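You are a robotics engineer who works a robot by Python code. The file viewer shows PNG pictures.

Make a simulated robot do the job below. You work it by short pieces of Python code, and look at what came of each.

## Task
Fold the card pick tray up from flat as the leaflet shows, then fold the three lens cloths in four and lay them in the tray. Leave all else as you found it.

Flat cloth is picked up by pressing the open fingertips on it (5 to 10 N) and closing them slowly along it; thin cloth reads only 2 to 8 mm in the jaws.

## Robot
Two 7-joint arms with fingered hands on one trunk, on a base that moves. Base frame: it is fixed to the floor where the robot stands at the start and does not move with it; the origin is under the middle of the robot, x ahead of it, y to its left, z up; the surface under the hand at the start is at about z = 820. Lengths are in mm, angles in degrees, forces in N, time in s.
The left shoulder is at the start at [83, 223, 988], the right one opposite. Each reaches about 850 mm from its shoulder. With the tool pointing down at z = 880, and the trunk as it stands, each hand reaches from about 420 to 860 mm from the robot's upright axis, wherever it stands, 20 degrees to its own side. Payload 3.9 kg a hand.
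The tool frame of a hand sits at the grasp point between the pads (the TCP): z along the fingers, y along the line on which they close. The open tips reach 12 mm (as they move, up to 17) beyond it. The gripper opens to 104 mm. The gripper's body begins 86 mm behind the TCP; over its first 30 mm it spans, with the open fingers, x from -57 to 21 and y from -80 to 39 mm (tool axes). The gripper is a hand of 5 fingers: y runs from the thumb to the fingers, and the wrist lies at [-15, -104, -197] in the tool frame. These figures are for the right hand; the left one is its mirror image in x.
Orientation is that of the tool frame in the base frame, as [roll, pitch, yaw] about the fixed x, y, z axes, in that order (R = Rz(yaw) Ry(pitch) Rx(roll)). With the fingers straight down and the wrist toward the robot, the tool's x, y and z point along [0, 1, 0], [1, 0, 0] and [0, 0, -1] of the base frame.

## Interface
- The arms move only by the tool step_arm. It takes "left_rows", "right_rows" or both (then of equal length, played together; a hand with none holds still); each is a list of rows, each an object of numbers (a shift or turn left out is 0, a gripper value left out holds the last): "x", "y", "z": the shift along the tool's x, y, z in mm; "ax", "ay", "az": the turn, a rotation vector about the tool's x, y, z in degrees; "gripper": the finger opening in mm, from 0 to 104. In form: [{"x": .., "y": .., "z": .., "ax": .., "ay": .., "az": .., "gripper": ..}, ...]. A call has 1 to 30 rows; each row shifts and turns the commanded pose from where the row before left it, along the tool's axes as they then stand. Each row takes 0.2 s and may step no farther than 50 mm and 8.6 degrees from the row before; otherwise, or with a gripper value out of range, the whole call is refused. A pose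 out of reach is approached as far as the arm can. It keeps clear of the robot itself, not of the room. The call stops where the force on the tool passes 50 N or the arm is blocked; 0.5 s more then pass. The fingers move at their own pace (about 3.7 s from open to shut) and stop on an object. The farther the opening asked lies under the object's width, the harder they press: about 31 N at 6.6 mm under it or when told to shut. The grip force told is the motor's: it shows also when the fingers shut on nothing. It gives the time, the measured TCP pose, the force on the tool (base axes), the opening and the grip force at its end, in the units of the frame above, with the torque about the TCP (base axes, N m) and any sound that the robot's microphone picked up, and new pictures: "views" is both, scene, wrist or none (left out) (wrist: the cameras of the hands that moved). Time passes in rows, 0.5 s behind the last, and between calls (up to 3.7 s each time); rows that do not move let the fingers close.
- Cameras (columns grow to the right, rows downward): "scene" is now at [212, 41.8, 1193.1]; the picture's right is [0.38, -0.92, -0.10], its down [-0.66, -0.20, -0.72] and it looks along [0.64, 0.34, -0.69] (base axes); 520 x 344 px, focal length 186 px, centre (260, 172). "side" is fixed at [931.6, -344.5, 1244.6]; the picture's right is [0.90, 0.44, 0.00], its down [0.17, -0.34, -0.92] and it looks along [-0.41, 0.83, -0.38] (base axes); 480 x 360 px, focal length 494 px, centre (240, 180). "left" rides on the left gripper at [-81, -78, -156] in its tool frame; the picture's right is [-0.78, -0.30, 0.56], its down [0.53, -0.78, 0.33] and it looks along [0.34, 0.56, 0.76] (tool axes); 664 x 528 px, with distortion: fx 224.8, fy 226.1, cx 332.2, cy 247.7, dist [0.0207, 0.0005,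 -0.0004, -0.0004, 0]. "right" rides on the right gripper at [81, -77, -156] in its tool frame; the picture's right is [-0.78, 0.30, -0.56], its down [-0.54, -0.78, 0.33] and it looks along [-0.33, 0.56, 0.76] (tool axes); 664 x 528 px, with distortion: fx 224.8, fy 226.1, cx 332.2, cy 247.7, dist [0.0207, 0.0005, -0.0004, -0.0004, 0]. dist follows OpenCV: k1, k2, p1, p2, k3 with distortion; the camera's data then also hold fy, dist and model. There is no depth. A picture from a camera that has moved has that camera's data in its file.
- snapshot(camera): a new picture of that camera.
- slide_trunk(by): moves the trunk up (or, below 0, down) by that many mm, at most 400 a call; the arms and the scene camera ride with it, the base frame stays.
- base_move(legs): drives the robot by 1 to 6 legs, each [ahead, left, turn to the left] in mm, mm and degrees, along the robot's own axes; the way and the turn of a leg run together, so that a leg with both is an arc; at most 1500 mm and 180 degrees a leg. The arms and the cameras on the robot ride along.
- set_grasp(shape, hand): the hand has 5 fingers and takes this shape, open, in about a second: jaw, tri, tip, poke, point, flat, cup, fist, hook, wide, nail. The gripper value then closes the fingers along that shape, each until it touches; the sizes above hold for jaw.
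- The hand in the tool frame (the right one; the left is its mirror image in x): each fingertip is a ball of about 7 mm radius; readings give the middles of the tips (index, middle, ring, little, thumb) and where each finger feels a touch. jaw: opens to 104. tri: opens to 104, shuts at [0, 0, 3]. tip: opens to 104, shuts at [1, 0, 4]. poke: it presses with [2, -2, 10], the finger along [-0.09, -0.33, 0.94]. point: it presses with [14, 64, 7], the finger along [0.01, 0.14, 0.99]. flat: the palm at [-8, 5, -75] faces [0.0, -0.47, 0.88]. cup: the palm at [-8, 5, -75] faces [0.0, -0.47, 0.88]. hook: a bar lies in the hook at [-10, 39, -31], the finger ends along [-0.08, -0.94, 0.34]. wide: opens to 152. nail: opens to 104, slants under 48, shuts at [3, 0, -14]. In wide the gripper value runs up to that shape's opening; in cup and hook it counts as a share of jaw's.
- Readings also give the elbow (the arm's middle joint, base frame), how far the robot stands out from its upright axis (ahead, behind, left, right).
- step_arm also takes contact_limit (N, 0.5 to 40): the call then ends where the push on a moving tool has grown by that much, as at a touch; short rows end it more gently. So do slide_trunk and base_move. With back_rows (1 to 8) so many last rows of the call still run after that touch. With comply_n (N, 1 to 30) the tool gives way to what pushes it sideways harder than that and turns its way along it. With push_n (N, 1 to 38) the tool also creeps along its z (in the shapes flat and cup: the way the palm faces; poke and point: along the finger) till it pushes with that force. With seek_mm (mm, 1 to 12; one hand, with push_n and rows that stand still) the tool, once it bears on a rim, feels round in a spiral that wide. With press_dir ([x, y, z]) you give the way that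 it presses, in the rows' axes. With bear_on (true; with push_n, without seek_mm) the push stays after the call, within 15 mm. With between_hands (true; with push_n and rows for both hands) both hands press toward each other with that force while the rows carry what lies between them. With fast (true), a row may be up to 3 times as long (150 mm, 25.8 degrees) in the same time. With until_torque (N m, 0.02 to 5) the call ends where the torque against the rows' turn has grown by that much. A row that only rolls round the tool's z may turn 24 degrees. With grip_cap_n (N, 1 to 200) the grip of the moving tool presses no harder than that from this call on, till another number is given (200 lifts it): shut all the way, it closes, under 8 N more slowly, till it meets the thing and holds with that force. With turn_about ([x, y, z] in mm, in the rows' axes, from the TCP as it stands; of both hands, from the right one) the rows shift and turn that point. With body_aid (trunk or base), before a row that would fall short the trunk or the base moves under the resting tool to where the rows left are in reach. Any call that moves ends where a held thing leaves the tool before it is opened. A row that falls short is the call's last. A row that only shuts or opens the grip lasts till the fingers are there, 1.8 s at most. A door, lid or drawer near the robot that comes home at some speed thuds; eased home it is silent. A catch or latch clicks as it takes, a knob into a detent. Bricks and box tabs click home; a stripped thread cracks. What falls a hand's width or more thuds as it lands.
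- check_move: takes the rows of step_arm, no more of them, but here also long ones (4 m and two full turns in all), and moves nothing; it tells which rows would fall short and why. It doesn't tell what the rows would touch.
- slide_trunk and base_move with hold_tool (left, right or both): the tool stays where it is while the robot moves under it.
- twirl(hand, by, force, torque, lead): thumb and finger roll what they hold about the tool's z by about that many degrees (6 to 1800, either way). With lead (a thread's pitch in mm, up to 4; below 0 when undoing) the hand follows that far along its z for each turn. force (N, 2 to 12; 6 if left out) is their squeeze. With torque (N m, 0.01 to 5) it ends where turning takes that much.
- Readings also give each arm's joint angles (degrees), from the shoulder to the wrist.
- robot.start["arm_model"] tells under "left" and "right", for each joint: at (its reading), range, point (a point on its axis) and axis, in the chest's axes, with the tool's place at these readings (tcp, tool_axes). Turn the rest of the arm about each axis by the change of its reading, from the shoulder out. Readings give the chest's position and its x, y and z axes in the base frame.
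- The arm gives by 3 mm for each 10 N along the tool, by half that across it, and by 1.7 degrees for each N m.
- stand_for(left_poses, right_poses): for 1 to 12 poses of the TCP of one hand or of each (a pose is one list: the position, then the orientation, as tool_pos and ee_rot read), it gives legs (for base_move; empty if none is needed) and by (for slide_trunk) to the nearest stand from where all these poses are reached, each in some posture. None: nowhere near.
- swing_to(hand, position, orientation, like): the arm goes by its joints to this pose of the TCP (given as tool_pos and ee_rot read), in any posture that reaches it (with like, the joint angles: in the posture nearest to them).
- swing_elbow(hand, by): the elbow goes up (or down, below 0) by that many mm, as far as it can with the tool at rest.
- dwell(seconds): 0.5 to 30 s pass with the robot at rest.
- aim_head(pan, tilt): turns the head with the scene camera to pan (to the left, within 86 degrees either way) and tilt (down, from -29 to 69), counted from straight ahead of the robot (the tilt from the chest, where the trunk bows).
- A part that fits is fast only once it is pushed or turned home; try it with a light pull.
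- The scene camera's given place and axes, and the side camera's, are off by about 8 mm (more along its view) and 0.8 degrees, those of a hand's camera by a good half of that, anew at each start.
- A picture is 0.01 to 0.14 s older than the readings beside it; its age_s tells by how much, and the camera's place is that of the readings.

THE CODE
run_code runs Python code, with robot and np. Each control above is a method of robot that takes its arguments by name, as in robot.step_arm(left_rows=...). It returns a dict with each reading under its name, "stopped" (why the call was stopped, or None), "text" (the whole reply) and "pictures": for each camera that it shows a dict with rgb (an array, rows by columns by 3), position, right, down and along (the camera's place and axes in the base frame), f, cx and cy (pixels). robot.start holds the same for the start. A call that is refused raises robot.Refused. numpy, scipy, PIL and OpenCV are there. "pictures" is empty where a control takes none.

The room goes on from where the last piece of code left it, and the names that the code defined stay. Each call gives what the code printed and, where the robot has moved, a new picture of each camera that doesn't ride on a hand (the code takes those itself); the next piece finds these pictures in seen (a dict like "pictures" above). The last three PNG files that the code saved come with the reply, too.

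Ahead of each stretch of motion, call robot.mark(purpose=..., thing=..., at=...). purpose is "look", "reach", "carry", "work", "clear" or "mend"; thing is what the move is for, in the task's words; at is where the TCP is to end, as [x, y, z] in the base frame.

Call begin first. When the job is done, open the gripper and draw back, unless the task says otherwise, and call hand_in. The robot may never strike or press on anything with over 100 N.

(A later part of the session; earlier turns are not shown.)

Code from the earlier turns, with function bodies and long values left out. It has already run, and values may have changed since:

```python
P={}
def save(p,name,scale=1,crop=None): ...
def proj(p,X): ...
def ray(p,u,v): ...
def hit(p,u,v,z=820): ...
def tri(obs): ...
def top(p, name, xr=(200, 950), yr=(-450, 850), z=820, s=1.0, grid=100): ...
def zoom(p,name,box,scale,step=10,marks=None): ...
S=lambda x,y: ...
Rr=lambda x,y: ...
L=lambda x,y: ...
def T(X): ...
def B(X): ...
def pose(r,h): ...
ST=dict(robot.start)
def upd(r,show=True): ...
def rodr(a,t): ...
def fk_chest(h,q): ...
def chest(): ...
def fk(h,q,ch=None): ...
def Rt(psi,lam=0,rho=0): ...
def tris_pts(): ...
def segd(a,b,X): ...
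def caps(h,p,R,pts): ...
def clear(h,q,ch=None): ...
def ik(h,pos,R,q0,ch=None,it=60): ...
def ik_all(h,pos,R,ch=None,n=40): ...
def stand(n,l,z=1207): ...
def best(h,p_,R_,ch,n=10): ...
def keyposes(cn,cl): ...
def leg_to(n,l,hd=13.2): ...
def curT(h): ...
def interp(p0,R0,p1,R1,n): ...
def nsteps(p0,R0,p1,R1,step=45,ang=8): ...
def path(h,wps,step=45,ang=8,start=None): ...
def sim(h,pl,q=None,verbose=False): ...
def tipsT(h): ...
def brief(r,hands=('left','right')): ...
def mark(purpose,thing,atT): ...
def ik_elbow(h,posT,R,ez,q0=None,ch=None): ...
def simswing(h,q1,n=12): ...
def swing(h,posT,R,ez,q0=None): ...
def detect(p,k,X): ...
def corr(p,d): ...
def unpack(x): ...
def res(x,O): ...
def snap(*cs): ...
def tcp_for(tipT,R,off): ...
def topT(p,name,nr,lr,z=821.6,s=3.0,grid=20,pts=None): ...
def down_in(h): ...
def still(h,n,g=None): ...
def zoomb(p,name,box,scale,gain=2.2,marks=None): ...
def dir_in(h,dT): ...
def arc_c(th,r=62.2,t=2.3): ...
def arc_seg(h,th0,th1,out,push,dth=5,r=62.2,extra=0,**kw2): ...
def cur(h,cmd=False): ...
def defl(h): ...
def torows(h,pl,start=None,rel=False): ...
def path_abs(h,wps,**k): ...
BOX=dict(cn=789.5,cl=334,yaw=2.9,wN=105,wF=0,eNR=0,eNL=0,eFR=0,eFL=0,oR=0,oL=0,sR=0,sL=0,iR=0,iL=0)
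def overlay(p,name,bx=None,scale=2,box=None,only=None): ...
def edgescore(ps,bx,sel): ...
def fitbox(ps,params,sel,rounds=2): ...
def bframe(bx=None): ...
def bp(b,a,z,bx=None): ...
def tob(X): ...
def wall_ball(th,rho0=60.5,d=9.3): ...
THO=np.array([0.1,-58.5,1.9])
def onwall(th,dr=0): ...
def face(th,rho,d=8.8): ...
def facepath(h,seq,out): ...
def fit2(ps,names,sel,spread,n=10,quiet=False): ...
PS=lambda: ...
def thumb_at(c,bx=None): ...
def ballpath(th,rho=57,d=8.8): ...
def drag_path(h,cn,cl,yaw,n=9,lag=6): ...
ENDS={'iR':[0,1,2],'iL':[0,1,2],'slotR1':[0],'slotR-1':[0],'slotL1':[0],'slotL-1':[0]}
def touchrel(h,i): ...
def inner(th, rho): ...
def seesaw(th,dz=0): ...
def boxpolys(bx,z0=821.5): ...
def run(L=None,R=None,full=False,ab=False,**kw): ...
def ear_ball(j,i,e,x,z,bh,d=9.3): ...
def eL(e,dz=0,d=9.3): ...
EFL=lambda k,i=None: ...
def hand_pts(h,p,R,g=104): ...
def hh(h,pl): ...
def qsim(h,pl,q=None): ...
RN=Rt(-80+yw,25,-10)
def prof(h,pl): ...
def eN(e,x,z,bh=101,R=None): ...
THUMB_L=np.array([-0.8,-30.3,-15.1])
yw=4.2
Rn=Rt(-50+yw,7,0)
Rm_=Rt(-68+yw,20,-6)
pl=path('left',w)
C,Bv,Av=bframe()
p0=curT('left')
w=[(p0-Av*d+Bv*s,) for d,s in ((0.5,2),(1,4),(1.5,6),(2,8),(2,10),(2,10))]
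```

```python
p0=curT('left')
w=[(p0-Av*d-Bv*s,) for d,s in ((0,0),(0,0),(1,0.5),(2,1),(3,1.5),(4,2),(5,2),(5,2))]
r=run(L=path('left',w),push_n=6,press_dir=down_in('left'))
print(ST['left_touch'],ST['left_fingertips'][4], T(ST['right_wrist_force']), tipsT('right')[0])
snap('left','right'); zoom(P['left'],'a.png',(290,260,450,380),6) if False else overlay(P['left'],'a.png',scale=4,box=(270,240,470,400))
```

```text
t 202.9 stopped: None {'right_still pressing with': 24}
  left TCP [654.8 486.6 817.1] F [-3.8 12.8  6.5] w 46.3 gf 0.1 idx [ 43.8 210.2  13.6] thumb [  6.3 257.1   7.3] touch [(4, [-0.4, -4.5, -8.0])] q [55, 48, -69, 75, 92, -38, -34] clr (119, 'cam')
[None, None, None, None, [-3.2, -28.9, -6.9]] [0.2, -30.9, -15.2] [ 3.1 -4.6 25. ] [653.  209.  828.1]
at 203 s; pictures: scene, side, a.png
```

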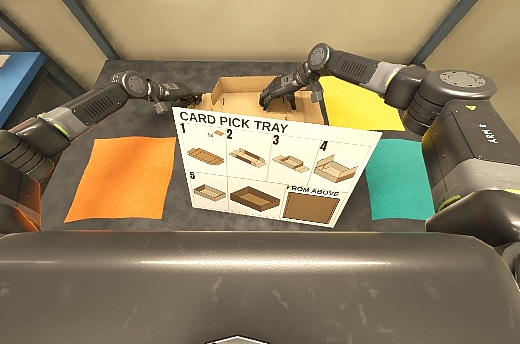

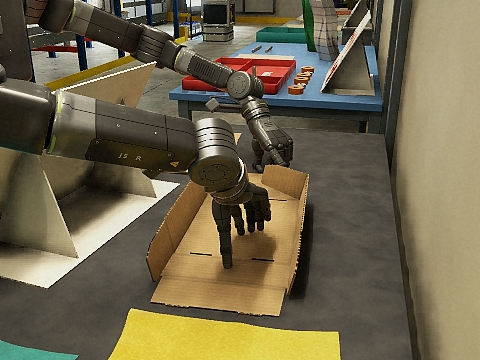

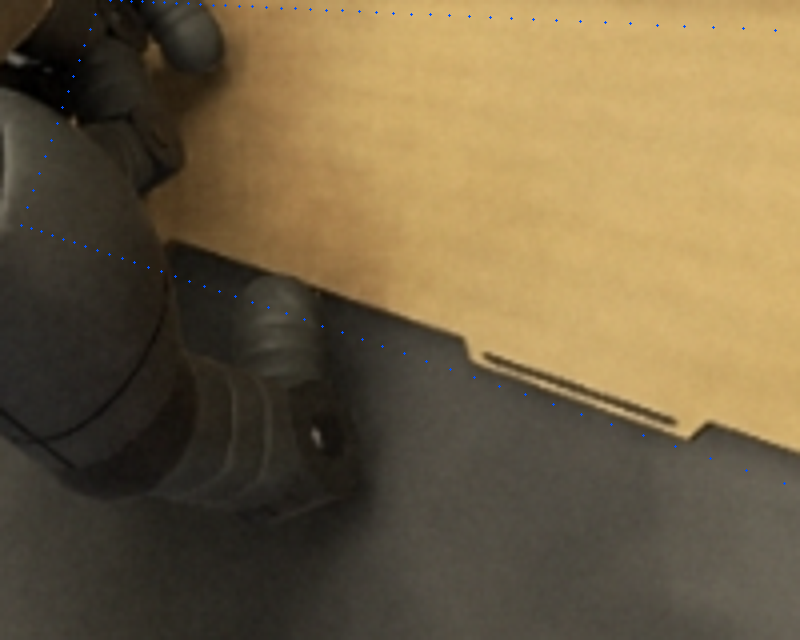

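```python
p0=curT('left')
w=[(p0-Av*d,) for d in (0,0,0,0,0.7,1.4,2.1,2.8,3.5,3.5)]
r=run(L=path('left',w),push_n=16,press_dir=down_in('left'))
print(ST['left_touch'],ST['left_fingertips'][4], T(ST['right_wrist_force']), tipsT('right')[0], tipsT('left')[4])
snap('left','right'); overlay(P['left'],'a.png',scale=4,box=(270,240,470,400))
```

```text
t 205.5 stopped: None {'right_still pressing with': 24}
  left TCP [655.3 486.  816.9] F [-5.7 18.9 17.1] w 46.3 gf 0.0 idx [ 44.1 209.4  13.2] thumb [  6.8 256.5   7.2] touch [(4, [1.4, -3.5, -8.1])] q [55, 48, -69, 75, 91, -38, -33] clr (118, 'cam')
[None, None, None, None, [-1.3, -28.3, -6.8]] [0.2, -30.9, -15.2] [ 4.  -5.9 24.2] [653.5 209.1 828.8] [632.8 509.3 828.7]
at 205 s; pictures: scene, side, a.png
```

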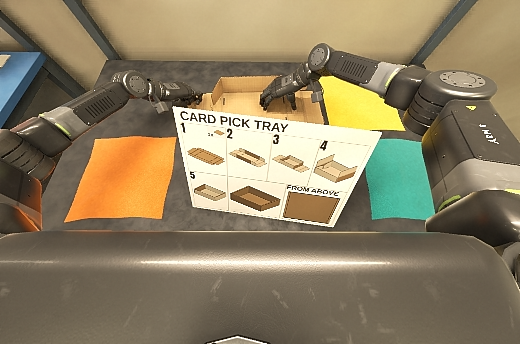

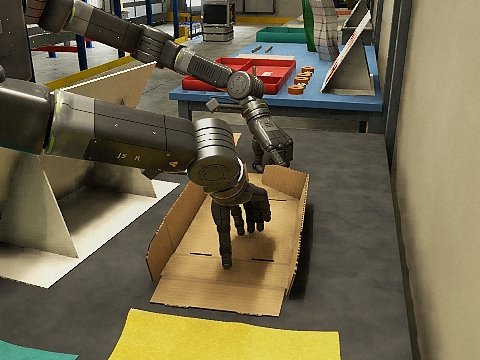

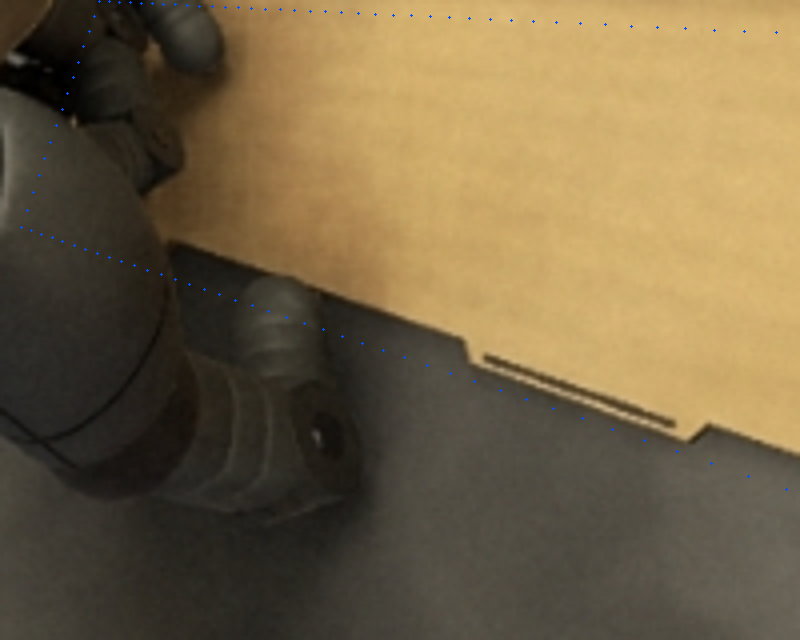

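```python
p0,R0=cur('left'); off=np.array(ST['left_fingertips'][4]); X0=T(p0+R0@off)
w=[]
for k,ps in enumerate((-50,-56,-63,-70,-77,-84,-90,-90,-90)):
    Rk=rodr([0,0,1],np.radians(ps+50))@R0
    w.append((tcp_for(X0+Av*(1.5 if k<6 else 0.5),Rk,off),Rk))
pl=path('left',w); prof('left',pl)
r=run(L=pl,push_n=4,press_dir=down_in('left'))
print(ST['left_touch'],ST['left_fingertips'][4], T(ST['right_wrist_force']), tipsT('right')[0], tipsT('left')[4])
snap('left','right'); overlay(P['left'],'a.png',scale=4,box=(270,240,470,400))
```

```text
119c 125c 135c 146c 158c 167f 161u 161u 161u [59, 37, -64, 52, 111, -71, -86]
t 207.8 stopped: None {'right_still pressing with': 24}
  left TCP [637.1 474.6 817.6] F [ 2.3 14.6  2.6] w 45.0 gf 0.1 idx [  6.9 193.9  14.1] thumb [  6.4 253.4   6.4] touch [(4, [2.9, -3.6, -7.3])] q [58, 37, -62, 53, 109, -71, -86] clr (159, 'upper')
[None, None, None, None, [0.7, -27.5, -6.2]] [-1.8, -30.5, -13.9] [ 0.2 -7.6 24.8] [652.6 207.1 827.6] [632.7 506.2 827.9]
at 208 s; pictures: scene, side, a.png
```

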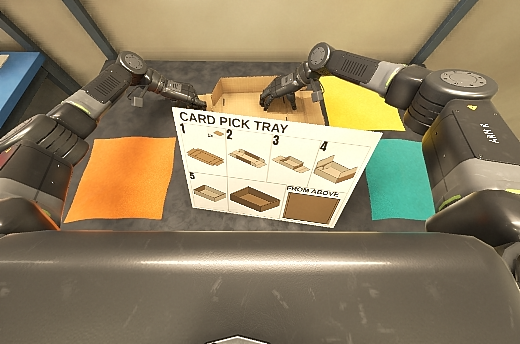

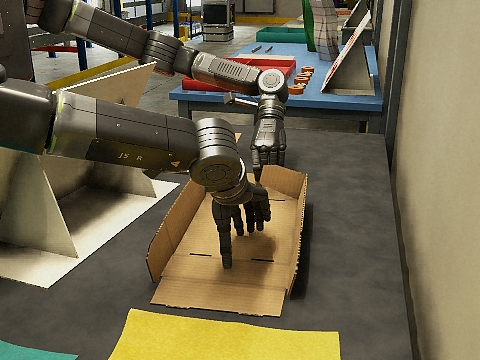

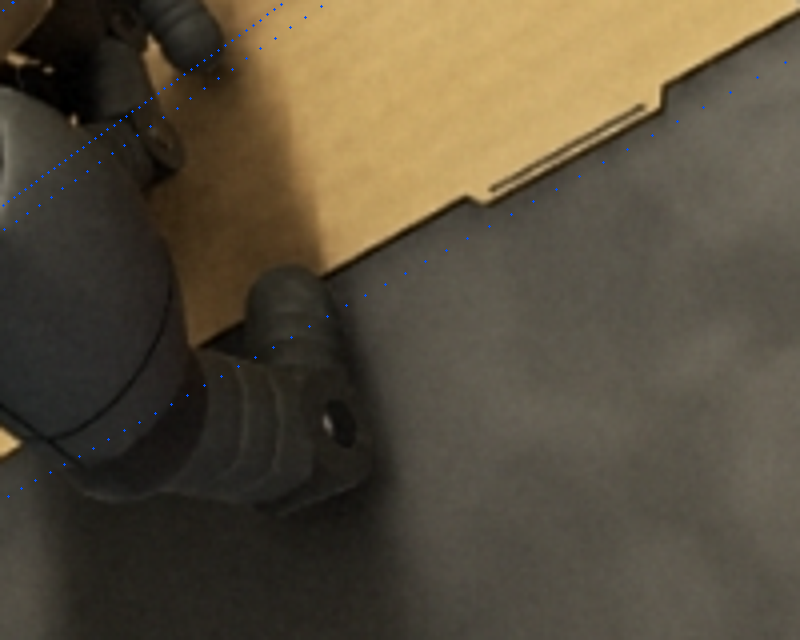

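```python
snap('side','scene')
fit2([P['left'],P['right']],['cn','cl','yaw'],ENDS,[6,6,3])
fit2([P['left'],P['right'],P['side']],['eFL','wF','wN','eNL'],{'wF':[1],'wN':[1],'eFL':[0,1,2,3,4],'eNL':[0,1,2,3,4],'eNR':[1,2,3],'eFR':[1,2,3]},[6,4,4,6])
overlay(P['left'],'a.png',scale=1.5); overlay(P['right'],'b.png',scale=1.5)
yw=BOX['yaw']; p0=curT('right'); print(tob(p0),ST['right_joint angles'])
for a_ in(-70,-30,10):
  for lam,rho in((-10,0),(-10,20),(-10,-20),(-20,0),(0,20)):
    Rp=Rt(yw,lam,rho); t=bp(105,a_,42)
    print(a_,lam,rho,end='  '); prof('right',path('right',[(p0+[0,0,70],),(t+[0,0,45],Rp),(t,Rp)]))
```

```text
{'cn': 647.15, 'cl': 249.38, 'yaw': 4.16} 3674
{'eFL': 73.57, 'wF': 77.02, 'wN': 75.85, 'eNL': 69.72} 13604
[  3.9 -92.4  11.9] [76.0, 25.0, -96.6, 59.8, 119.8, -48.9, -73.1]
-70 -10 0  54u 69u 71u 73u 75u 77u 79u 81u 81u 81u 79u 77u 71u 45u [89, 0, -127, 38, 102, -44, 38]
-70 -10 20  54u 69u 68u 67u 66u 66u 66u 66u 66u 67u 67u 67u 66u 64u 37u [87, 9, -120, 42, 117, -34, 30]
-70 -10 -20  54u 69u 73u 78u 82u 86u 89u 90u 89u 87u 83u 74u 56u 21u [85, -12, -129, 23, 91, -56, 34]
-70 -20 0  54u 69u 69u 70u 70u 71u 71u 71u 69u 67u 64u 59u 49u 28u!4 6u!9 [81, -11, -120, 7, 112, -59, 15]
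-70 0 20  54u 69u 69u 69u 69u 70u 71u 72u 75u 77u 81u 85u 88u 91u 65u [93, 11, -135, 56, 106, -15, 50]
-30 -10 0  54u 69u 70u 71u 72u 74u 76u 77u 78u 78u 77u 73u 65u 36u [87, -6, -127, 31, 103, -46, 38]
-30 -10 20  54u 69u 67u 65u 63u 62u 62u 62u 62u 63u 63u 62u 62u 61u 34u [87, 4, -122, 40, 116, -34, 34]
-30 -10 -20  54u 69u 72u 76u 80u 84u 86u 87u 87u 85u 78u 65u 29u -7u!5 [80, -21, -127, 7, 91, -58, 28]
-30 -20 0  54u 69u 68u 68u 68u 68u 68u 67u 66u 65u 62u 55u 35u 27u!10 5u!15 [81, -14, -121, 7, 111, -58, 19]
-30 0 20  54u 69u 68u 67u 66u 66u 67u 68u 70u 74u 78u 82u 86u 90u 64u [94, 5, -138, 54, 104, -15, 57]
10 -10 0  54u 69u 69u 69u 69u 71u 73u 74u 75u 76u 74u 67u 52u 15u [83, -15, -125, 18, 105, -50, 34]
10 -10 20  54u 69u 66u 63u 61u 59u 58u 58u 58u 58u 59u 60u 60u 58u 29u [86, -1, -122, 35, 116, -35, 36]
10 -10 -20  54u 69u 71u 74u 78u 81u 84u 85u 85u 81u 72u 49u 15u!11 -9u!16 [77, -22, -90, 10, 51, -61, 31]
10 -20 0  54u 69u 67u 66u 66u 66u 65u 65u 64u 63u 58u 46u 25u!6 25u!17 4u!22 [81, -17, -122, 8, 110, -57, 24]
10 0 20  54u 69u 67u 65u 63u 63u 63u 64u 67u 70u 75u 80u 85u 87u 61u [93, 0, -139, 51, 103, -16, 62]
at 208 s; pictures: a.png, b.png
```

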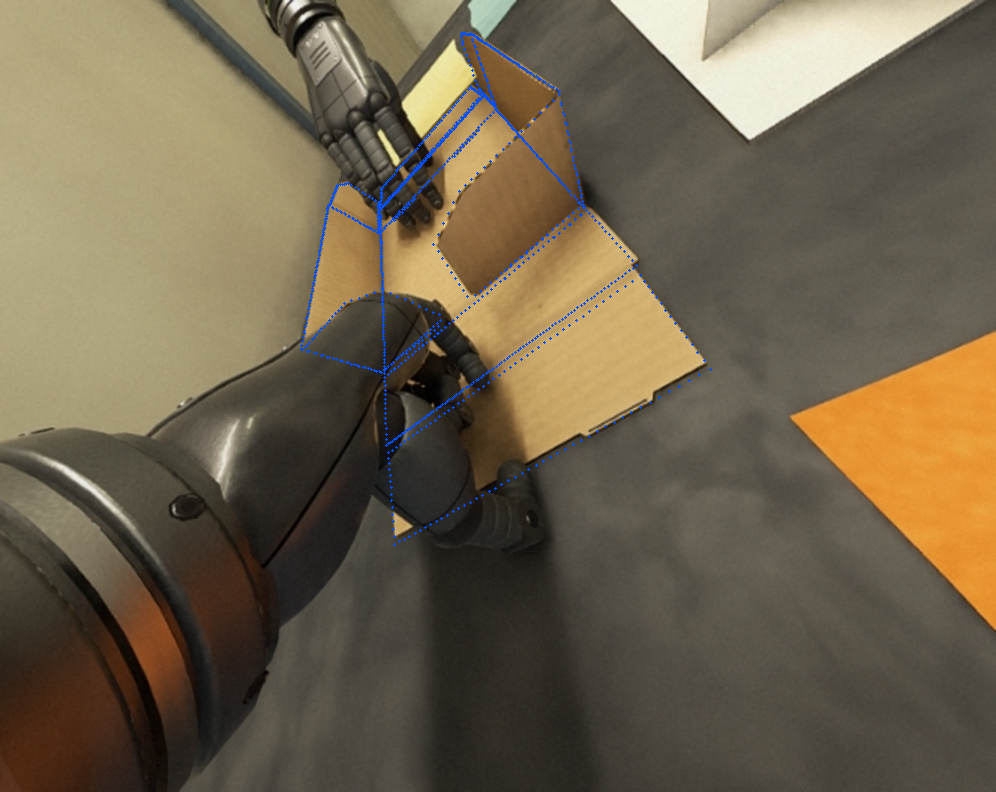

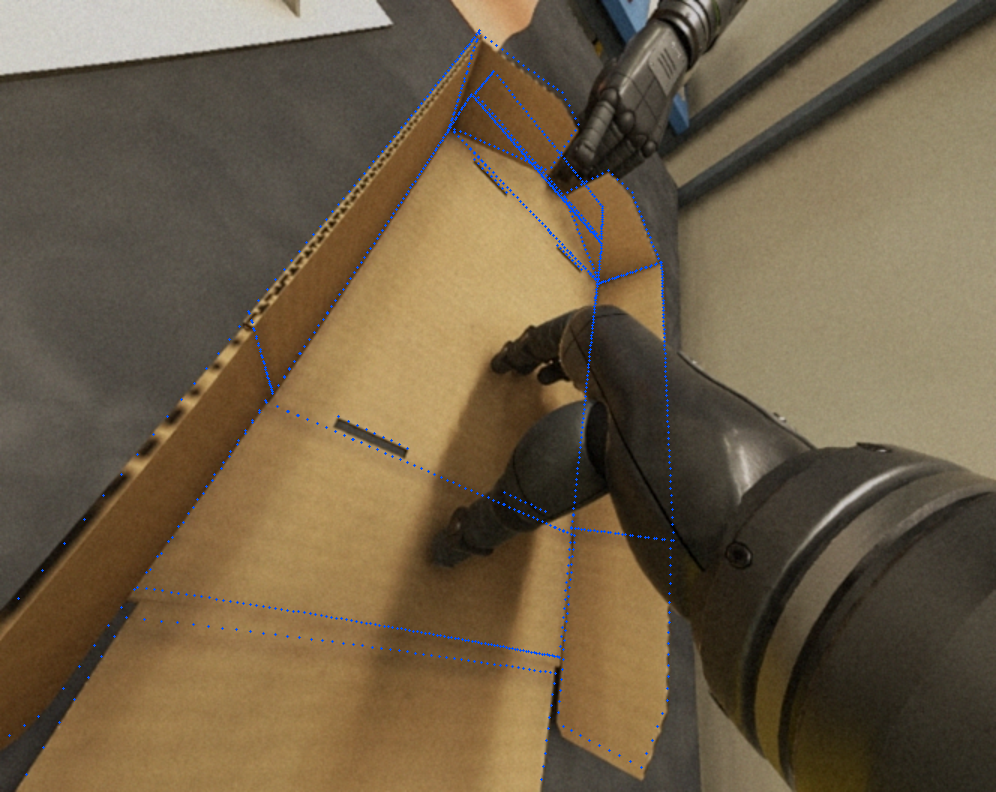

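```python
C,Bv,Av=bframe(); yw=BOX['yaw']
pl0,Rl0=cur('left'); Xl=T(pl0+Rl0@THUMB_L)
RU=Rt(-82+yw,30,0)
wl=[(tcp_for(Xl+Av*9+[0,0,1],Rl0,THUMB_L),Rl0,None,2),(tcp_for(Xl+Av*12+[0,0,8],Rl0,THUMB_L),Rl0),(tcp_for(bp(50,268,13),RU,THUMB_L),RU,None,6),(tcp_for(bp(50,268,11),RU,THUMB_L),RU)]
p0=curT('right'); R0=cur('right')[1]; RP=Rt(yw,-2,15)
wr=[(p0,R0),(p0,R0),(p0+[0,0,45],R0),(bp(20,-80,88),Rt(70+yw,-1,0)),(bp(100,-15,90),Rt(10+yw,-2,13),60),(bp(104,-10,66),RP,40),(bp(103,-10,38),RP,30,2)]
pL=path('left',wl); pR=path('right',wr); prof('left',pL); prof('right',pR); print(len(pL),len(pR))
for p,R,g in pR: print([tob(x).tolist() for x in hand_pts('right',p,R)[[0,2,4]]],g)
# later left path
q=prof('left',pL)
ws=[wl[-1]]
for a_,z_,lam in((245,30,35),(222,72,42),(180,108,25),(125,122,0),(85,104,-22),(65,70,-28)):
    Rn=Rt(-82+yw,lam,0); ws.append((tcp_for(bp(50,a_+23,z_),Rn,[0,0,-14]),Rn))
prof('left',path('left',ws))
```

```text
161u 162u 166u 160u 153u 143u 131u 111u 92u!4 91u!5 [64, 22, -50, 7, 125, -86, -112]
38u 38u 58u 61u 63u 66u 65u 65u 65u 66u 68u 69u 72u 74u 74u 73u 65u 57u [92, 1, -135, 50, 100, -23, 58]
10 18
[[3.3, -33.1, 8.9], [36.7, -35.0, 15.5], [-1.1, -152.2, 9.3]] None
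[[3.3, -33.1, 8.9], [36.7, -35.0, 15.5], [-1.1, -152.2, 9.3]] None
[[3.3, -33.1, 53.9], [36.7, -35.0, 60.5], [-1.1, -152.2, 54.3]] None
[[13.8, -29.2, 64.1], [47.1, -34.0, 69.5], [-0.9, -147.4, 65.0]] None
[[24.2, -25.6, 74.1], [57.2, -33.4, 78.3], [-0.9, -142.1, 75.9]] None
[[34.5, -22.5, 84.0], [66.8, -33.2, 87.0], [-0.5, -136.4, 87.0]] None
[[51.9, -16.8, 85.0], [82.5, -31.5, 87.1], [2.3, -125.1, 86.6]] 60
[[68.8, -11.9, 85.9], [97.3, -30.6, 87.0], [5.5, -112.9, 86.4]] 60
[[85.3, -7.9, 86.5], [111.2, -30.2, 86.6], [9.3, -99.7, 86.5]] 60
[[101.2, -4.7, 87.0], [123.9, -30.2, 86.0], [13.9, -85.8, 86.8]] 60
[[116.4, -2.3, 87.2], [135.5, -30.6, 85.2], [19.2, -71.4, 87.3]] 60
[[130.8, -0.6, 87.1], [146.0, -31.0, 84.2], [25.4, -56.3, 88.0]] 60
[[144.3, 0.8, 86.8], [155.4, -31.3, 83.0], [32.6, -40.8, 89.0]] 60
[[156.9, 1.6, 86.4], [163.6, -31.5, 81.6], [40.8, -25.0, 90.1]] 60
[[160.1, -0.8, 74.5], [163.9, -34.4, 69.2], [42.1, -17.3, 78.1]] 40
[[162.9, -3.4, 62.6], [163.7, -37.1, 56.7], [44.0, -9.5, 66.2]] 40
[[162.4, -3.5, 48.6], [163.2, -37.0, 42.7], [43.5, -9.5, 52.2]] 30
[[161.9, -3.4, 34.6], [162.7, -37.1, 28.7], [43.0, -9.5, 38.2]] 30
161u 162u 166u 160u 153u 143u 131u 111u 92u!4 91u!5 [64, 22, -50, 7, 125, -86, -112]
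152u 140u 120u 91u!5 106u!12 105u!7 103u!3 134u 148u 155u 155u 148f 135f 122f 105f 87f 68f 26u [79, 7, -84, 37, 86, -77, -49]
at 208 s; pictures: none, as the robot has not moved
```

```python
for psi,rho,bb in((-82,15,50),(-70,10,50),(-70,0,40),(-85,20,40),(-75,15,40),(-88,25,40)):
    RU=Rt(psi+yw,30,rho)
    ws=[(tcp_for(Xl+Av*12+[0,0,8],Rl0,THUMB_L),Rl0),(tcp_for(bp(bb,268,11),RU,THUMB_L),RU,None,6),(tcp_for(bp(bb,245,11),RU,THUMB_L),RU)]
    print(psi,rho,bb,end=' '); prof('left',path('left',ws))
    for a_,z_,lam in((238,38,35),(212,80,40),(180,108,25),(125,122,0),(85,104,-22),(65,70,-28)):
        Rn=Rt(-88+yw,lam,rho*(1 if a_>170 else 0.3)); ws.append((tcp_for(bp(bb,a_,z_),Rn,THUMB_L if a_>200 else [0,0,-14]),Rn))
    print('      ',end=''); prof('left',path('left',ws))
```

```text
-82 15 50 166u 168u 169u 169u 167u 164u 160u 156u [47, 35, -45, 49, 126, -60, -105]
      166u 168u 169u 169u 167u 164u 160u 156u 147u 151u 153u 164u 160c 142c 129c 122c 111f 95f 78f 61f 24u [79, 7, -86, 41, 85, -75, -52]
-70 10 50 166u 170u 173u 175u 175u 175u 173u 169u [44, 38, -45, 56, 125, -49, -94]
      166u 170u 173u 175u 175u 175u 173u 169u 159u 147u 131u 137u 140u 152u 160u 150c 136c 123f 109f 93f 76f 58f 19u [79, 5, -85, 38, 85, -76, -53]
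-70 0 40 166u 166u 165u 165u 163u 161u 158u 155u [49, 35, -47, 47, 126, -61, -92]
      166u 166u 165u 165u 163u 161u 158u 155u 141u 122u 83u!2 105u 116u 132u 141u 142u 133f 121f 109f 93f 76f 58f 18u [79, 5, -85, 39, 86, -78, -52]
-85 20 40 166u 171u 175u 177u 177u 176u 173u 169u [43, 38, -44, 55, 127, -56, -108]
      166u 171u 175u 177u 177u 176u 173u 169u 168u 170u 171u 160c 145c 129c 114c 107c 108c 98f 82f 65f 33f [79, 10, -86, 49, 83, -74, -48]
-75 15 40 166u 172u 177u 180u 183u 183u 182u 176f [42, 40, -44, 60, 125, -48, -99]
      166u 172u 177u 180u 183u 183u 182u 176f 169u 157u 160u 162u 168c 153c 135c 120c 112c 112c 97f 80f 63f 30f [79, 9, -86, 47, 84, -75, -49]
-88 25 40 166u 172u 177u 180u 181u 180u 177u 172u [41, 38, -42, 57, 127, -55, -113]
      166u 172u 177u 180u 181u 180u 177u 172u 176u 176f 166c 153c 139c 123c 109c 101c 104c 98f 83f 67f 35f [79, 11, -87, 51, 83, -73, -47]
at 208 s; pictures: none, as the robot has not moved
```

```python
RU=Rt(-85+yw,30,20)
wl=[(tcp_for(Xl+Av*7+[0,0,1],Rl0,THUMB_L),Rl0,None,2),(tcp_for(Xl+Av*12+[0,0,8],Rl0,THUMB_L),Rl0),(tcp_for(bp(46,272,15),RU,THUMB_L),RU,None,7),(tcp_for(bp(46,272,12),RU,THUMB_L),RU)]
pd=p0+T(defl('right'))
wr=[(pd,R0),(pd,R0),(p0+[0,0,35],R0),(bp(20,-80,84),Rt(72+yw,-1,0)),(bp(98,-15,88),Rt(10+yw,-2,13),60),(bp(103,-10,66),RP,40),(bp(102,-10,40),RP,30,2)]
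pL=path('left',wl); pR=path('right',wr); prof('left',pL); prof('right',pR)
mark('reach','card pick tray: far long wall, to tilt the tray',wr[-1][0])
r=run(L=pL,R=pR,ab=True)
snap('left','right')
fit2([P['left'],P['right']],['cn','cl','yaw'],ENDS,[4,4,2])
overlay(P['left'],'a.png',scale=1.5); overlay(P['right'],'b.png',scale=1.5)
```

```text
161u 162u 166u 170u 173u 175u 176u 175u 174u 170u 169u [45, 38, -43, 50, 128, -61, -111]
33u 33u 54u 57u 61u 61u 61u 62u 64u 66u 69u 72u 75u 75u 74u 67u 60u [93, 1, -135, 51, 100, -23, 59]
t 212.4 stopped: None {}
  left TCP [685.4 490.6 836.6] F [-0.4  0.6  3. ] w 46.3 gf 0.0 idx [ 51.5 218.7  41.6] thumb [ 47.2 270.1  11.4] touch [(4, [-4.3, 22.1, -12.4])] q [44, 38, -42, 51, 126, -61, -110] clr (167, 'upper')
  right TCP [746.9 244.8 848.9] F [ 0.2 -0.   0.5] w 28.9 gf 0.0 idx [120.9  -5.1  23.5] thumb [ 75.9 -11.4  25. ] touch [] q [86, 5, -118, 51, 81, -33, 60] clr (31, 'upper')
{'cn': 647.32, 'cl': 248.16, 'yaw': 4.07} 2685
at 212 s; pictures: scene, side, a.png, b.png
```

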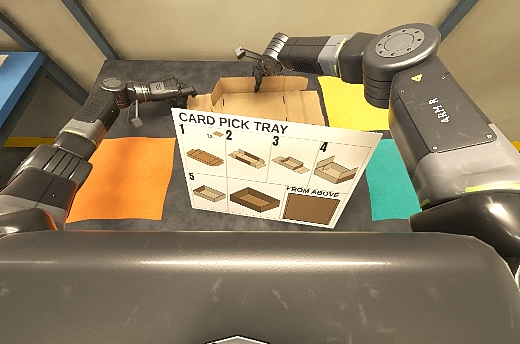

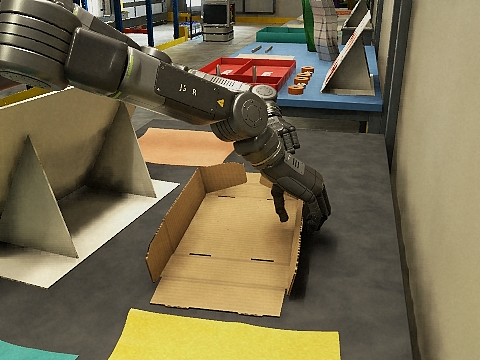

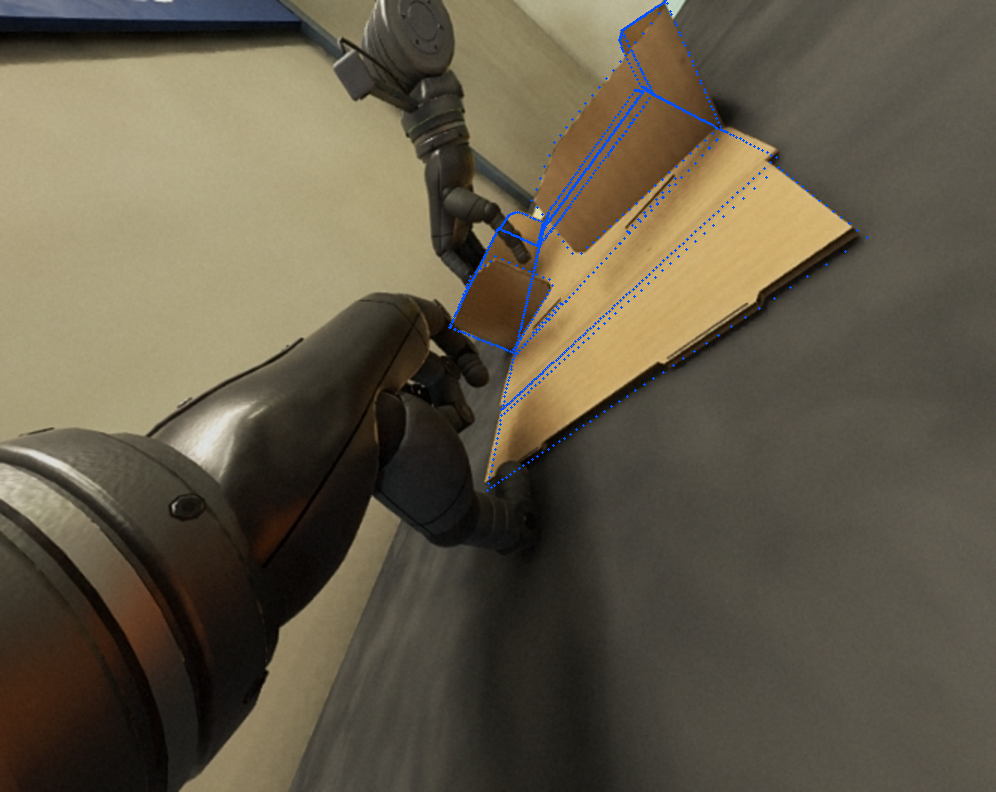

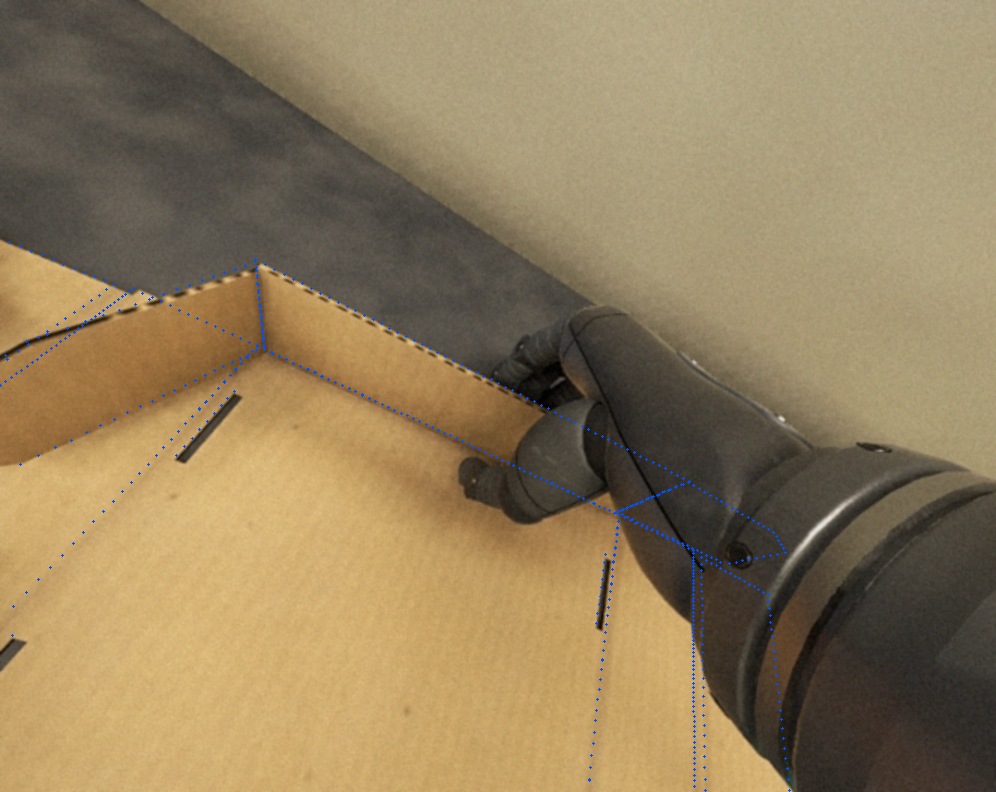

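```python
print({k:v for k,v in ST.items() if 'chest' in k or 'elbow' in k})
p0=curT('right'); C,Bv,Av=bframe()
mark('work','card pick tray: tilt it by the far wall',p0+[0,0,38])
r=run(R=path('right',[(p0+Bv*1.5+[0,0,3],None,12),(p0+Bv*2+[0,0,5],None,0)])+[(B(p0+Bv*2+[0,0,5]),cur('right')[1],0)]*4,grip_cap_n=25)
p1=curT('right'); r=run(R=path('right',[(p1+[0,0,37]-Bv*3,None,None,4)]))
snap('left','right','side'); save(P['left'],'a.png'); save(P['right'],'b.png')
```

```text
{'left_elbow': [151.0, 705.0, 1023.0], 'right_elbow': [428.0, 105.0, 1169.0], 'chest position': [19.8, 250.8, 1206.9], 'chest axes': [[0.9734, 0.228, -0.021], [-0.228, 0.9736, -0.0011], [0.0202, 0.0059, 0.9998]]}
t 214.0 stopped: None {}
  right TCP [748.9 244.3 853.6] F [ 0.1 -0.1  0. ] w 0.0 gf 24.9 idx [107.   -3.8  29.4] thumb [ 93.7 -10.8  29.8] touch [(0, [-4.0, -1.7, 1.1]), (1, [-4.0, -0.2, 0.9]), (2, [-4.3, -0.6, 1.9]), (3, [-5.1, -0.2, 0.9]), (4, [5.0, 0.6, -1.2])] q [86, 5, -118, 50, 82, -33, 59] clr (33, 'upper')
t 215.3 stopped: None {}
  right TCP [746.  244.5 891.6] F [ 0.1 -0.2 -0.6] w 0.0 gf 25.2 idx [104.6  -6.8  67. ] thumb [ 91.8 -10.2  68.4] touch [(0, [-3.4, -0.6, 0.3]), (1, [-4.3, 0.7, 0.6]), (2, [-6.9, 1.0, 1.9]), (4, [5.2, 0.0, -2.3])] q [91, 7, -117, 56, 81, -36, 62] clr (53, 'upper')
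at 215 s; pictures: scene, side, a.png, b.png
```

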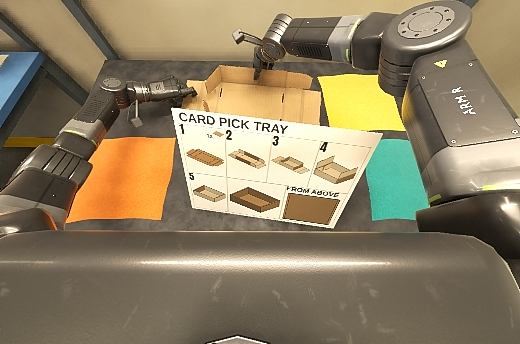

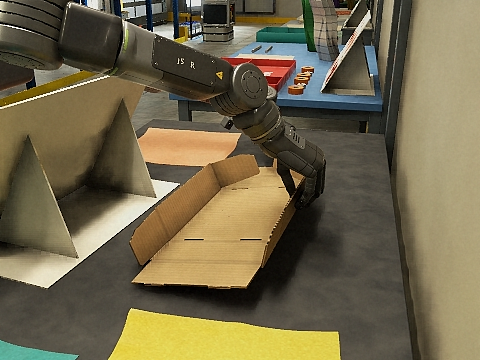

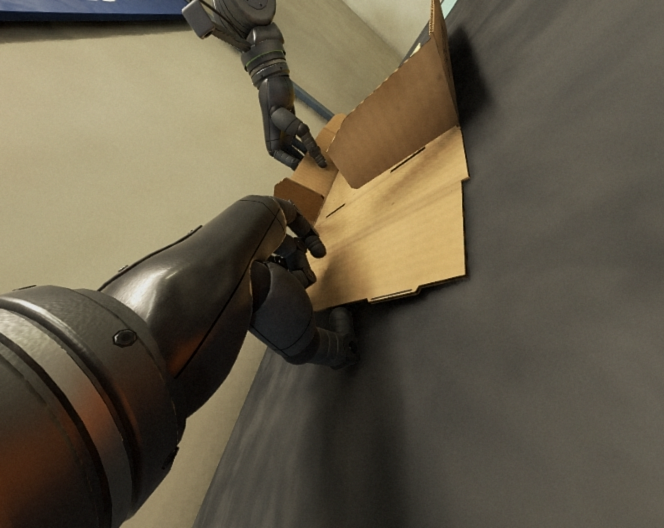

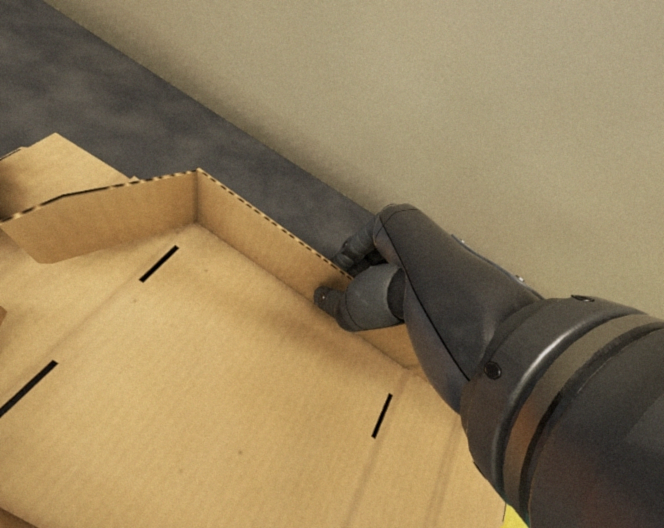

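```python
BOX.update(tip=11,wF=70,yaw=0,cn=645)
ALL={'iR':[0,1,2],'iL':[0,1,2],'slotR1':[0],'slotR-1':[0],'slotL1':[0],'slotL-1':[0],'oL':[0,2],'oR':[0,2]}
fit2([P['left'],P['right'],P['side']],['cn','cl','yaw','tip'],ALL,[14,14,9,3],n=30)
fit2([P['left'],P['right'],P['side']],['eFL','wF','wN','eNL'],{'wF':[1],'wN':[1],'eFL':[0,1,2,3,4],'eNL':[0,1,2,3,4],'eNR':[1,2,3],'eFR':[1,2,3]},[6,10,6,6])
overlay(P['left'],'a.png',scale=1.5); overlay(P['right'],'b.png',scale=1.5); overlay(P['side'],'c.png',scale=2)
print(boxpolys(BOX)['iL'], tipsT('left')[[0,4]])
```

```text
{'cn': 647.87, 'cl': 262.65, 'yaw': -6.79, 'tip': 11.43} 7622
{'eFL': 73.09, 'wF': 65.85, 'wN': 78.17, 'eNL': 71.6} 9783
[array([760.88644885, 444.56390584, 859.31094705]), array([764.57376371, 504.54867584, 858.61735002]), array([587.4344728 , 525.63990187, 822.55030408]), array([576.9341083 , 466.46633287, 821.85670705])] [[682.6 471.3 863. ]
 [674.5 522.4 832.8]]
at 215 s; pictures: a.png, b.png, c.png
```

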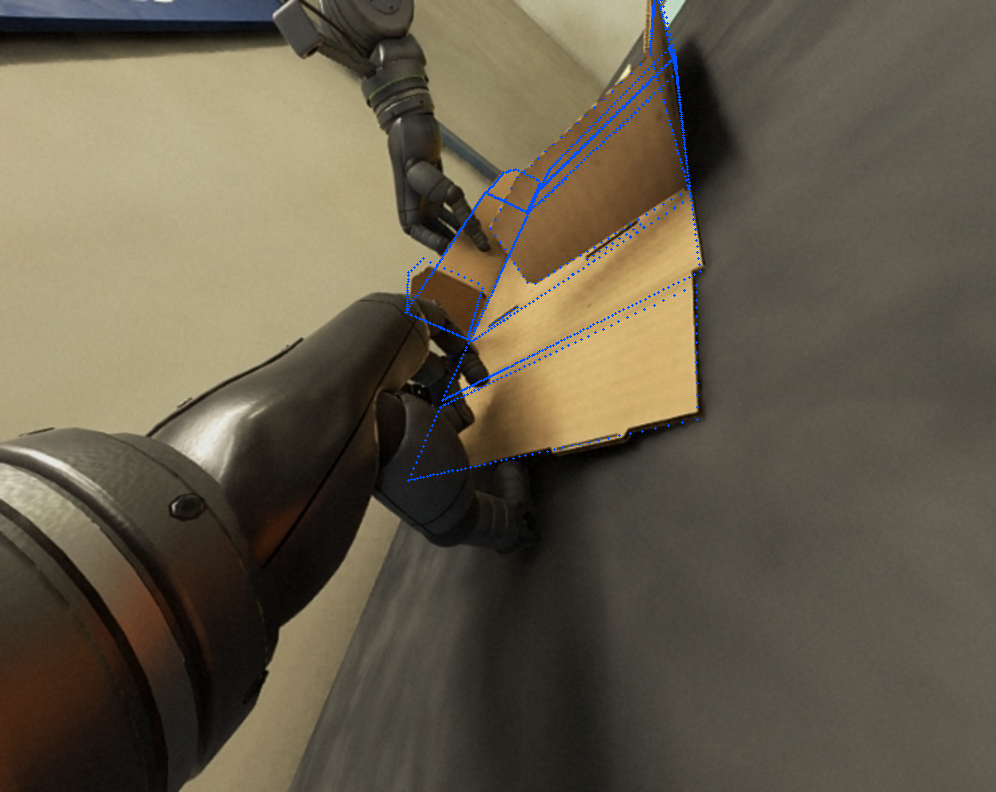

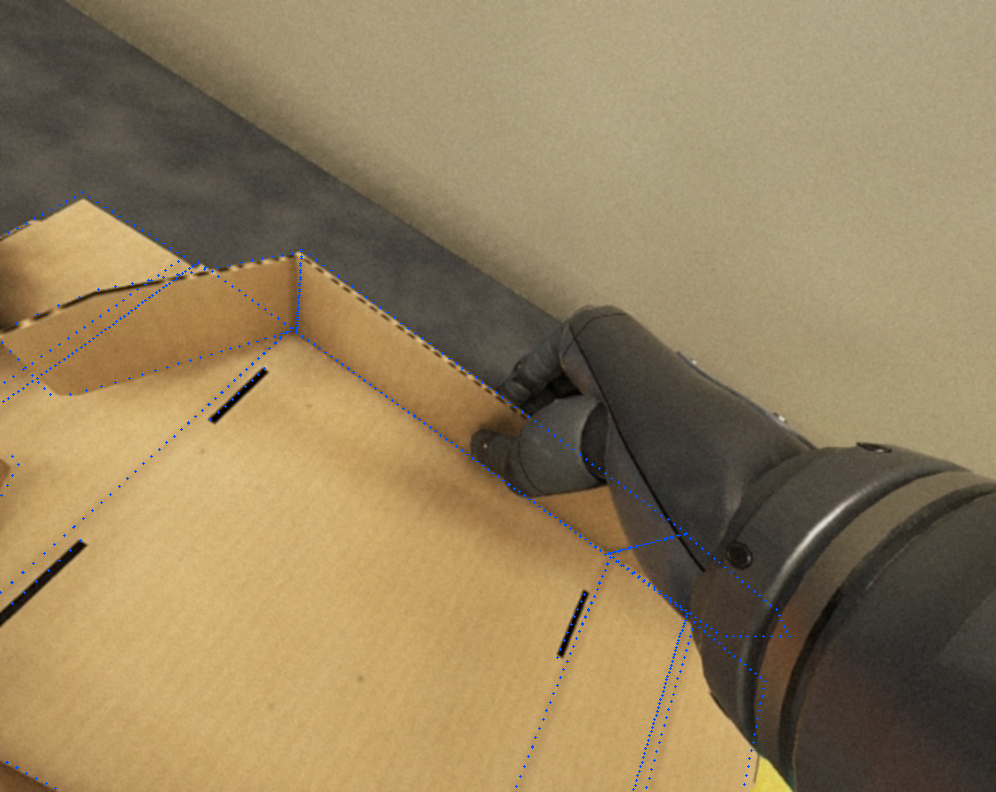

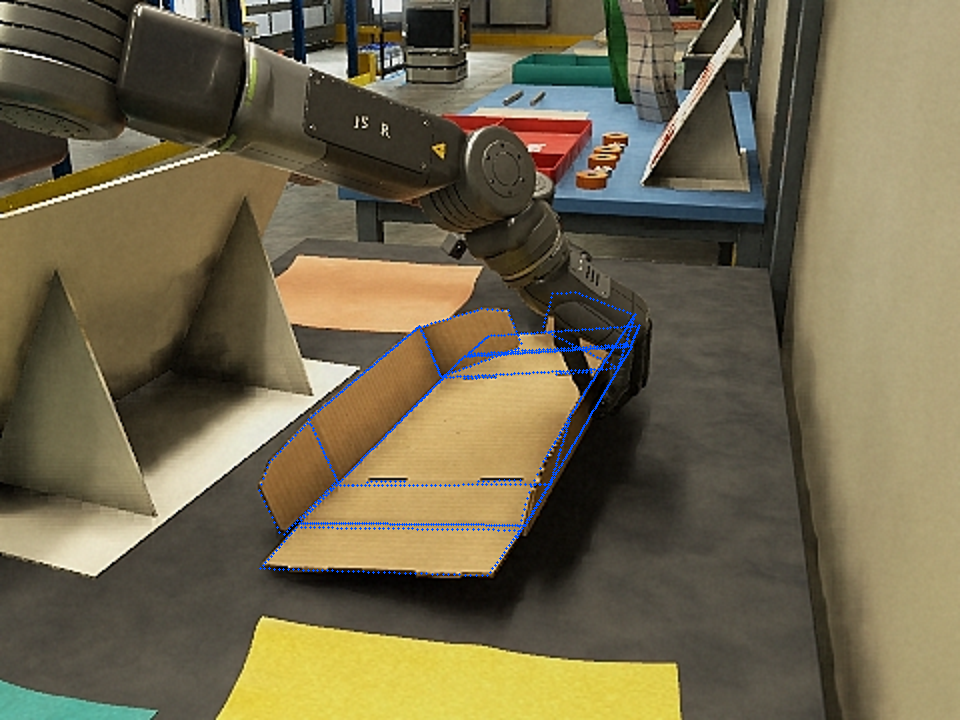

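```python
p1,R1=curT('right'),cur('right')[1]; rot=rodr([0,0,1],np.radians(11)); R2=rot@R1
C0=bframe()[0]; C1=p1+rot@(C0-p1); sh=np.array([646,268,821.5])-C1; sh[2]=0; print(C1,sh)
BOX.update(cn=646,cl=268,yaw=4.2); C,Bv,Av=bframe(); print('thumb then',tob(tipsT('left')[4]))
pR=path('right',[(p1+[0,0,2],R2,None,3),(p1+sh+[0,0,2],R2,None,4)])
pl0=curT('left'); d=tob(tipsT('left')[4])[1]-245
pL=path('left',[(pl0,None,None,3),(pl0-Av*d+[0,0,0.7],None,None,4)])
prof('right',pR); prof('left',pL)
mark('work','card pick tray: flap over the left thumb',p1+sh)
r=run(L=pL,R=pR)
snap('left','right','side')
fit2([P['left'],P['right'],P['side']],['cn','cl','yaw','tip'],ALL,[5,5,3,2],n=20)
overlay(P['left'],'a.png',scale=1.5); print(boxpolys(BOX)['iL'], tipsT('left')[[0,4]],tob(tipsT('left')[4]))
```

```text
[646.20974122 243.59244666 821.5       ] [-0.20974122 24.40755334  0.        ]
thumb then [ 47.1 251.6  11.3]
50u 47u 43u 42u 41u 41u 40u [88, 5, -111, 49, 91, -36, 38]
167u 167u 167u 167u 167u 167u 167u [44, 38, -42, 52, 126, -60, -109]
t 217.1 stopped: None {}
  left TCP [685.6 485.2 836.7] F [-0.   2.5  2.6] w 46.0 gf 0.0 idx [ 51.3 194.5  41.7] thumb [ 46.7 246.   10.8] touch [(0, [-0.3, -2.5, -9.8]), (4, [-4.1, 22.2, -11.9])] q [44, 38, -42, 52, 126, -60, -109] clr (167, 'upper')
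  right TCP [745.8 269.1 893.4] F [ 0.3 -0.6 -0.3] w 0.0 gf 25.5 idx [105.    2.   68.9] thumb [93.2 -5.7 69.5] touch [(0, [-4.2, 0.2, 1.5]), (1, [-5.5, -0.9, 0.8]), (2, [-5.9, -0.9, 0.3]), (4, [3.5, 0.2, -0.0])] q [88, 5, -111, 49, 91, -36, 39] clr (41, 'upper')
{'cn': 646.76, 'cl': 267.4, 'yaw': 4.67, 'tip': 11.57} 9477
[array([721.28733376, 468.13417326, 859.76779994]), array([712.98483617, 527.65581438, 859.06582248]), array([535.27493825, 513.13907481, 822.56299444]), array([536.74243977, 453.05909756, 821.86101698])] [[682.9 465.7 863.2]
 [674.6 516.8 832.3]] [ 48.1 246.3  10.8]
at 217 s; pictures: scene, side, a.png
```

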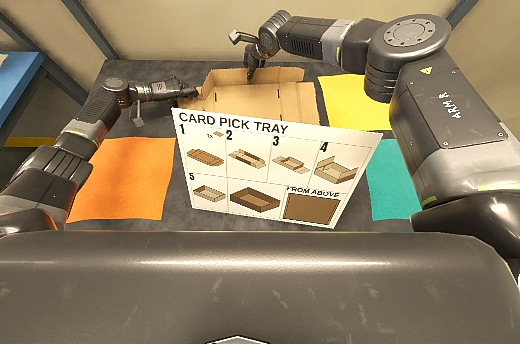

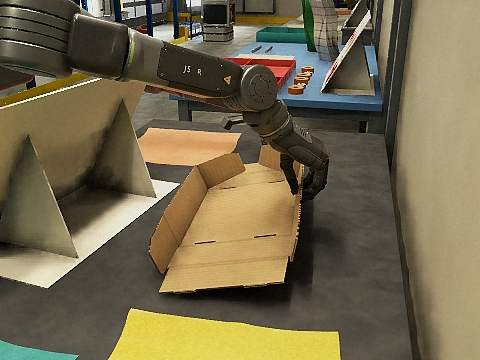

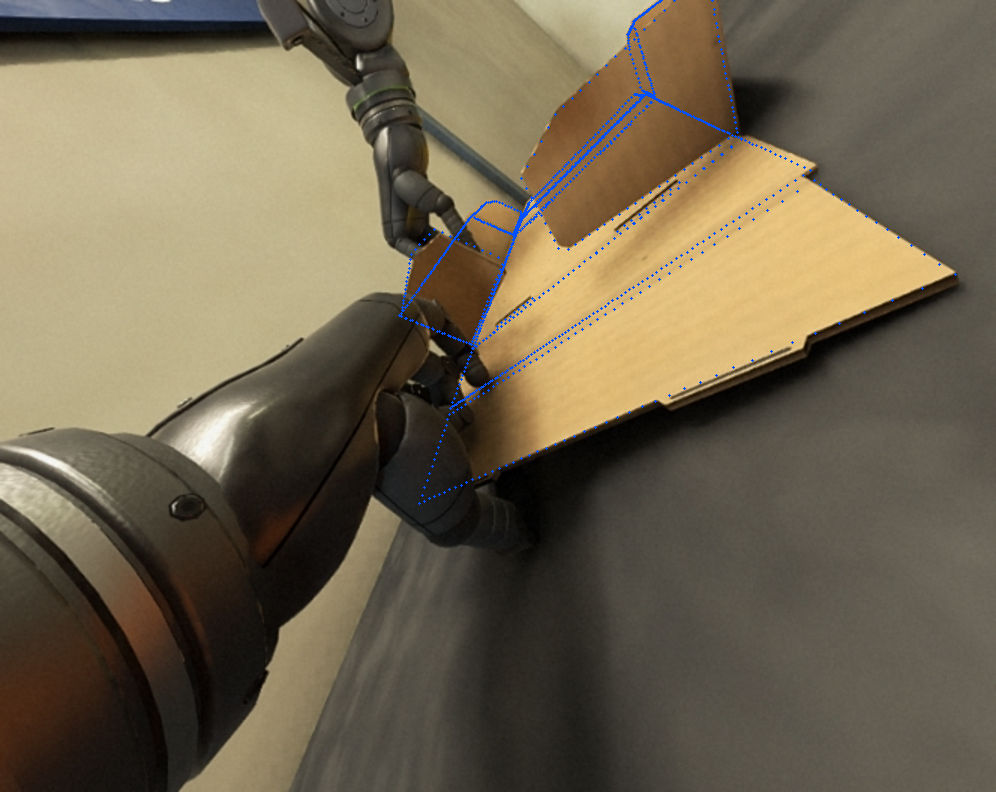

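```python
C,Bv,Av=bframe(); p1,R1=curT('right'),cur('right')[1]; a1=tob(p1)[1]
R2=rodr(B(Av),np.radians(-9))@R1; print(T(R1[:,2]),T(R2[:,2]))
t=bp(97.5,a1,33.5)
pR=path('right',[(t,R2,None,5)]); prof('right',pR)
mark('work','card pick tray: set it down and hold it',t)
r=run(R=pR)
r=run(R=still('right',4),push_n=10,press_dir=down_in('right'),bear_on=True)
snap('left','right','side'); BOX.update(tip=0,wF=87,oL=6,sL=3,iL=3)
fit2([P['left'],P['right'],P['side']],['cn','cl','yaw'],{'iR':[0,1,2],'slotR1':[0],'slotR-1':[0],'slotL1':[0],'slotL-1':[0],'oR':[0,2]},[5,5,3],n=20)
fit2([P['left'],P['right'],P['side']],['eFL','wF','wN','eNL'],{'wF':[1],'wN':[1],'eFL':[0,1,2,3,4],'eNL':[0,1,2,3,4],'eNR':[1,2,3],'eFR':[1,2,3]},[6,8,6,6])
overlay(P['left'],'a.png',scale=1.5); overlay(P['right'],'b.png',scale=1.5); print(tob(tipsT('left')[4]),T(ST['left_wrist_force']))
```

```text
[-0.1  0.2 -1. ] [ 0.1  0.2 -1. ]
40u 39u 38u 37u 34u [87, 6, -121, 56, 68, -24, 64]
t 218.5 stopped: None {}
  right TCP [744.6 269.2 855.8] F [ 0.5 -0.4  1.4] w 0.0 gf 24.6 idx [103.6   2.   32.3] thumb [91.3 -5.4 31.6] touch [(0, [-4.8, 0.8, 0.1]), (1, [-6.6, -1.0, -0.3]), (2, [-5.5, -0.3, -0.9]), (4, [4.6, -0.6, -0.7])] q [86, 6, -119, 56, 68, -24, 63] clr (31, 'upper')
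t 219.5 stopped: None {'right_still pressing with': 10}
  right TCP [744.8 269.7 853.3] F [-0.7 -0.   9.8] w 0.0 gf 25.4 idx [103.8   2.5  29.8] thumb [91.4 -4.9 29. ] touch [(0, [-4.8, -0.1, 0.9]), (1, [-5.4, -0.6, -0.3]), (2, [-5.7, -0.6, -0.4]), (4, [4.1, 0.2, -0.1])] q [86, 6, -119, 56, 66, -24, 64] clr (29, 'upper')
{'cn': 645.45, 'cl': 272.04, 'yaw': 4.99} 5546
{'eFL': 73.22, 'wF': 85.65, 'wN': 75.38, 'eNL': 80.18} 10393
[ 49.8 241.6  11.1] [1.4 1.4 1.9]
at 220 s; pictures: scene, side, a.png, b.png
```

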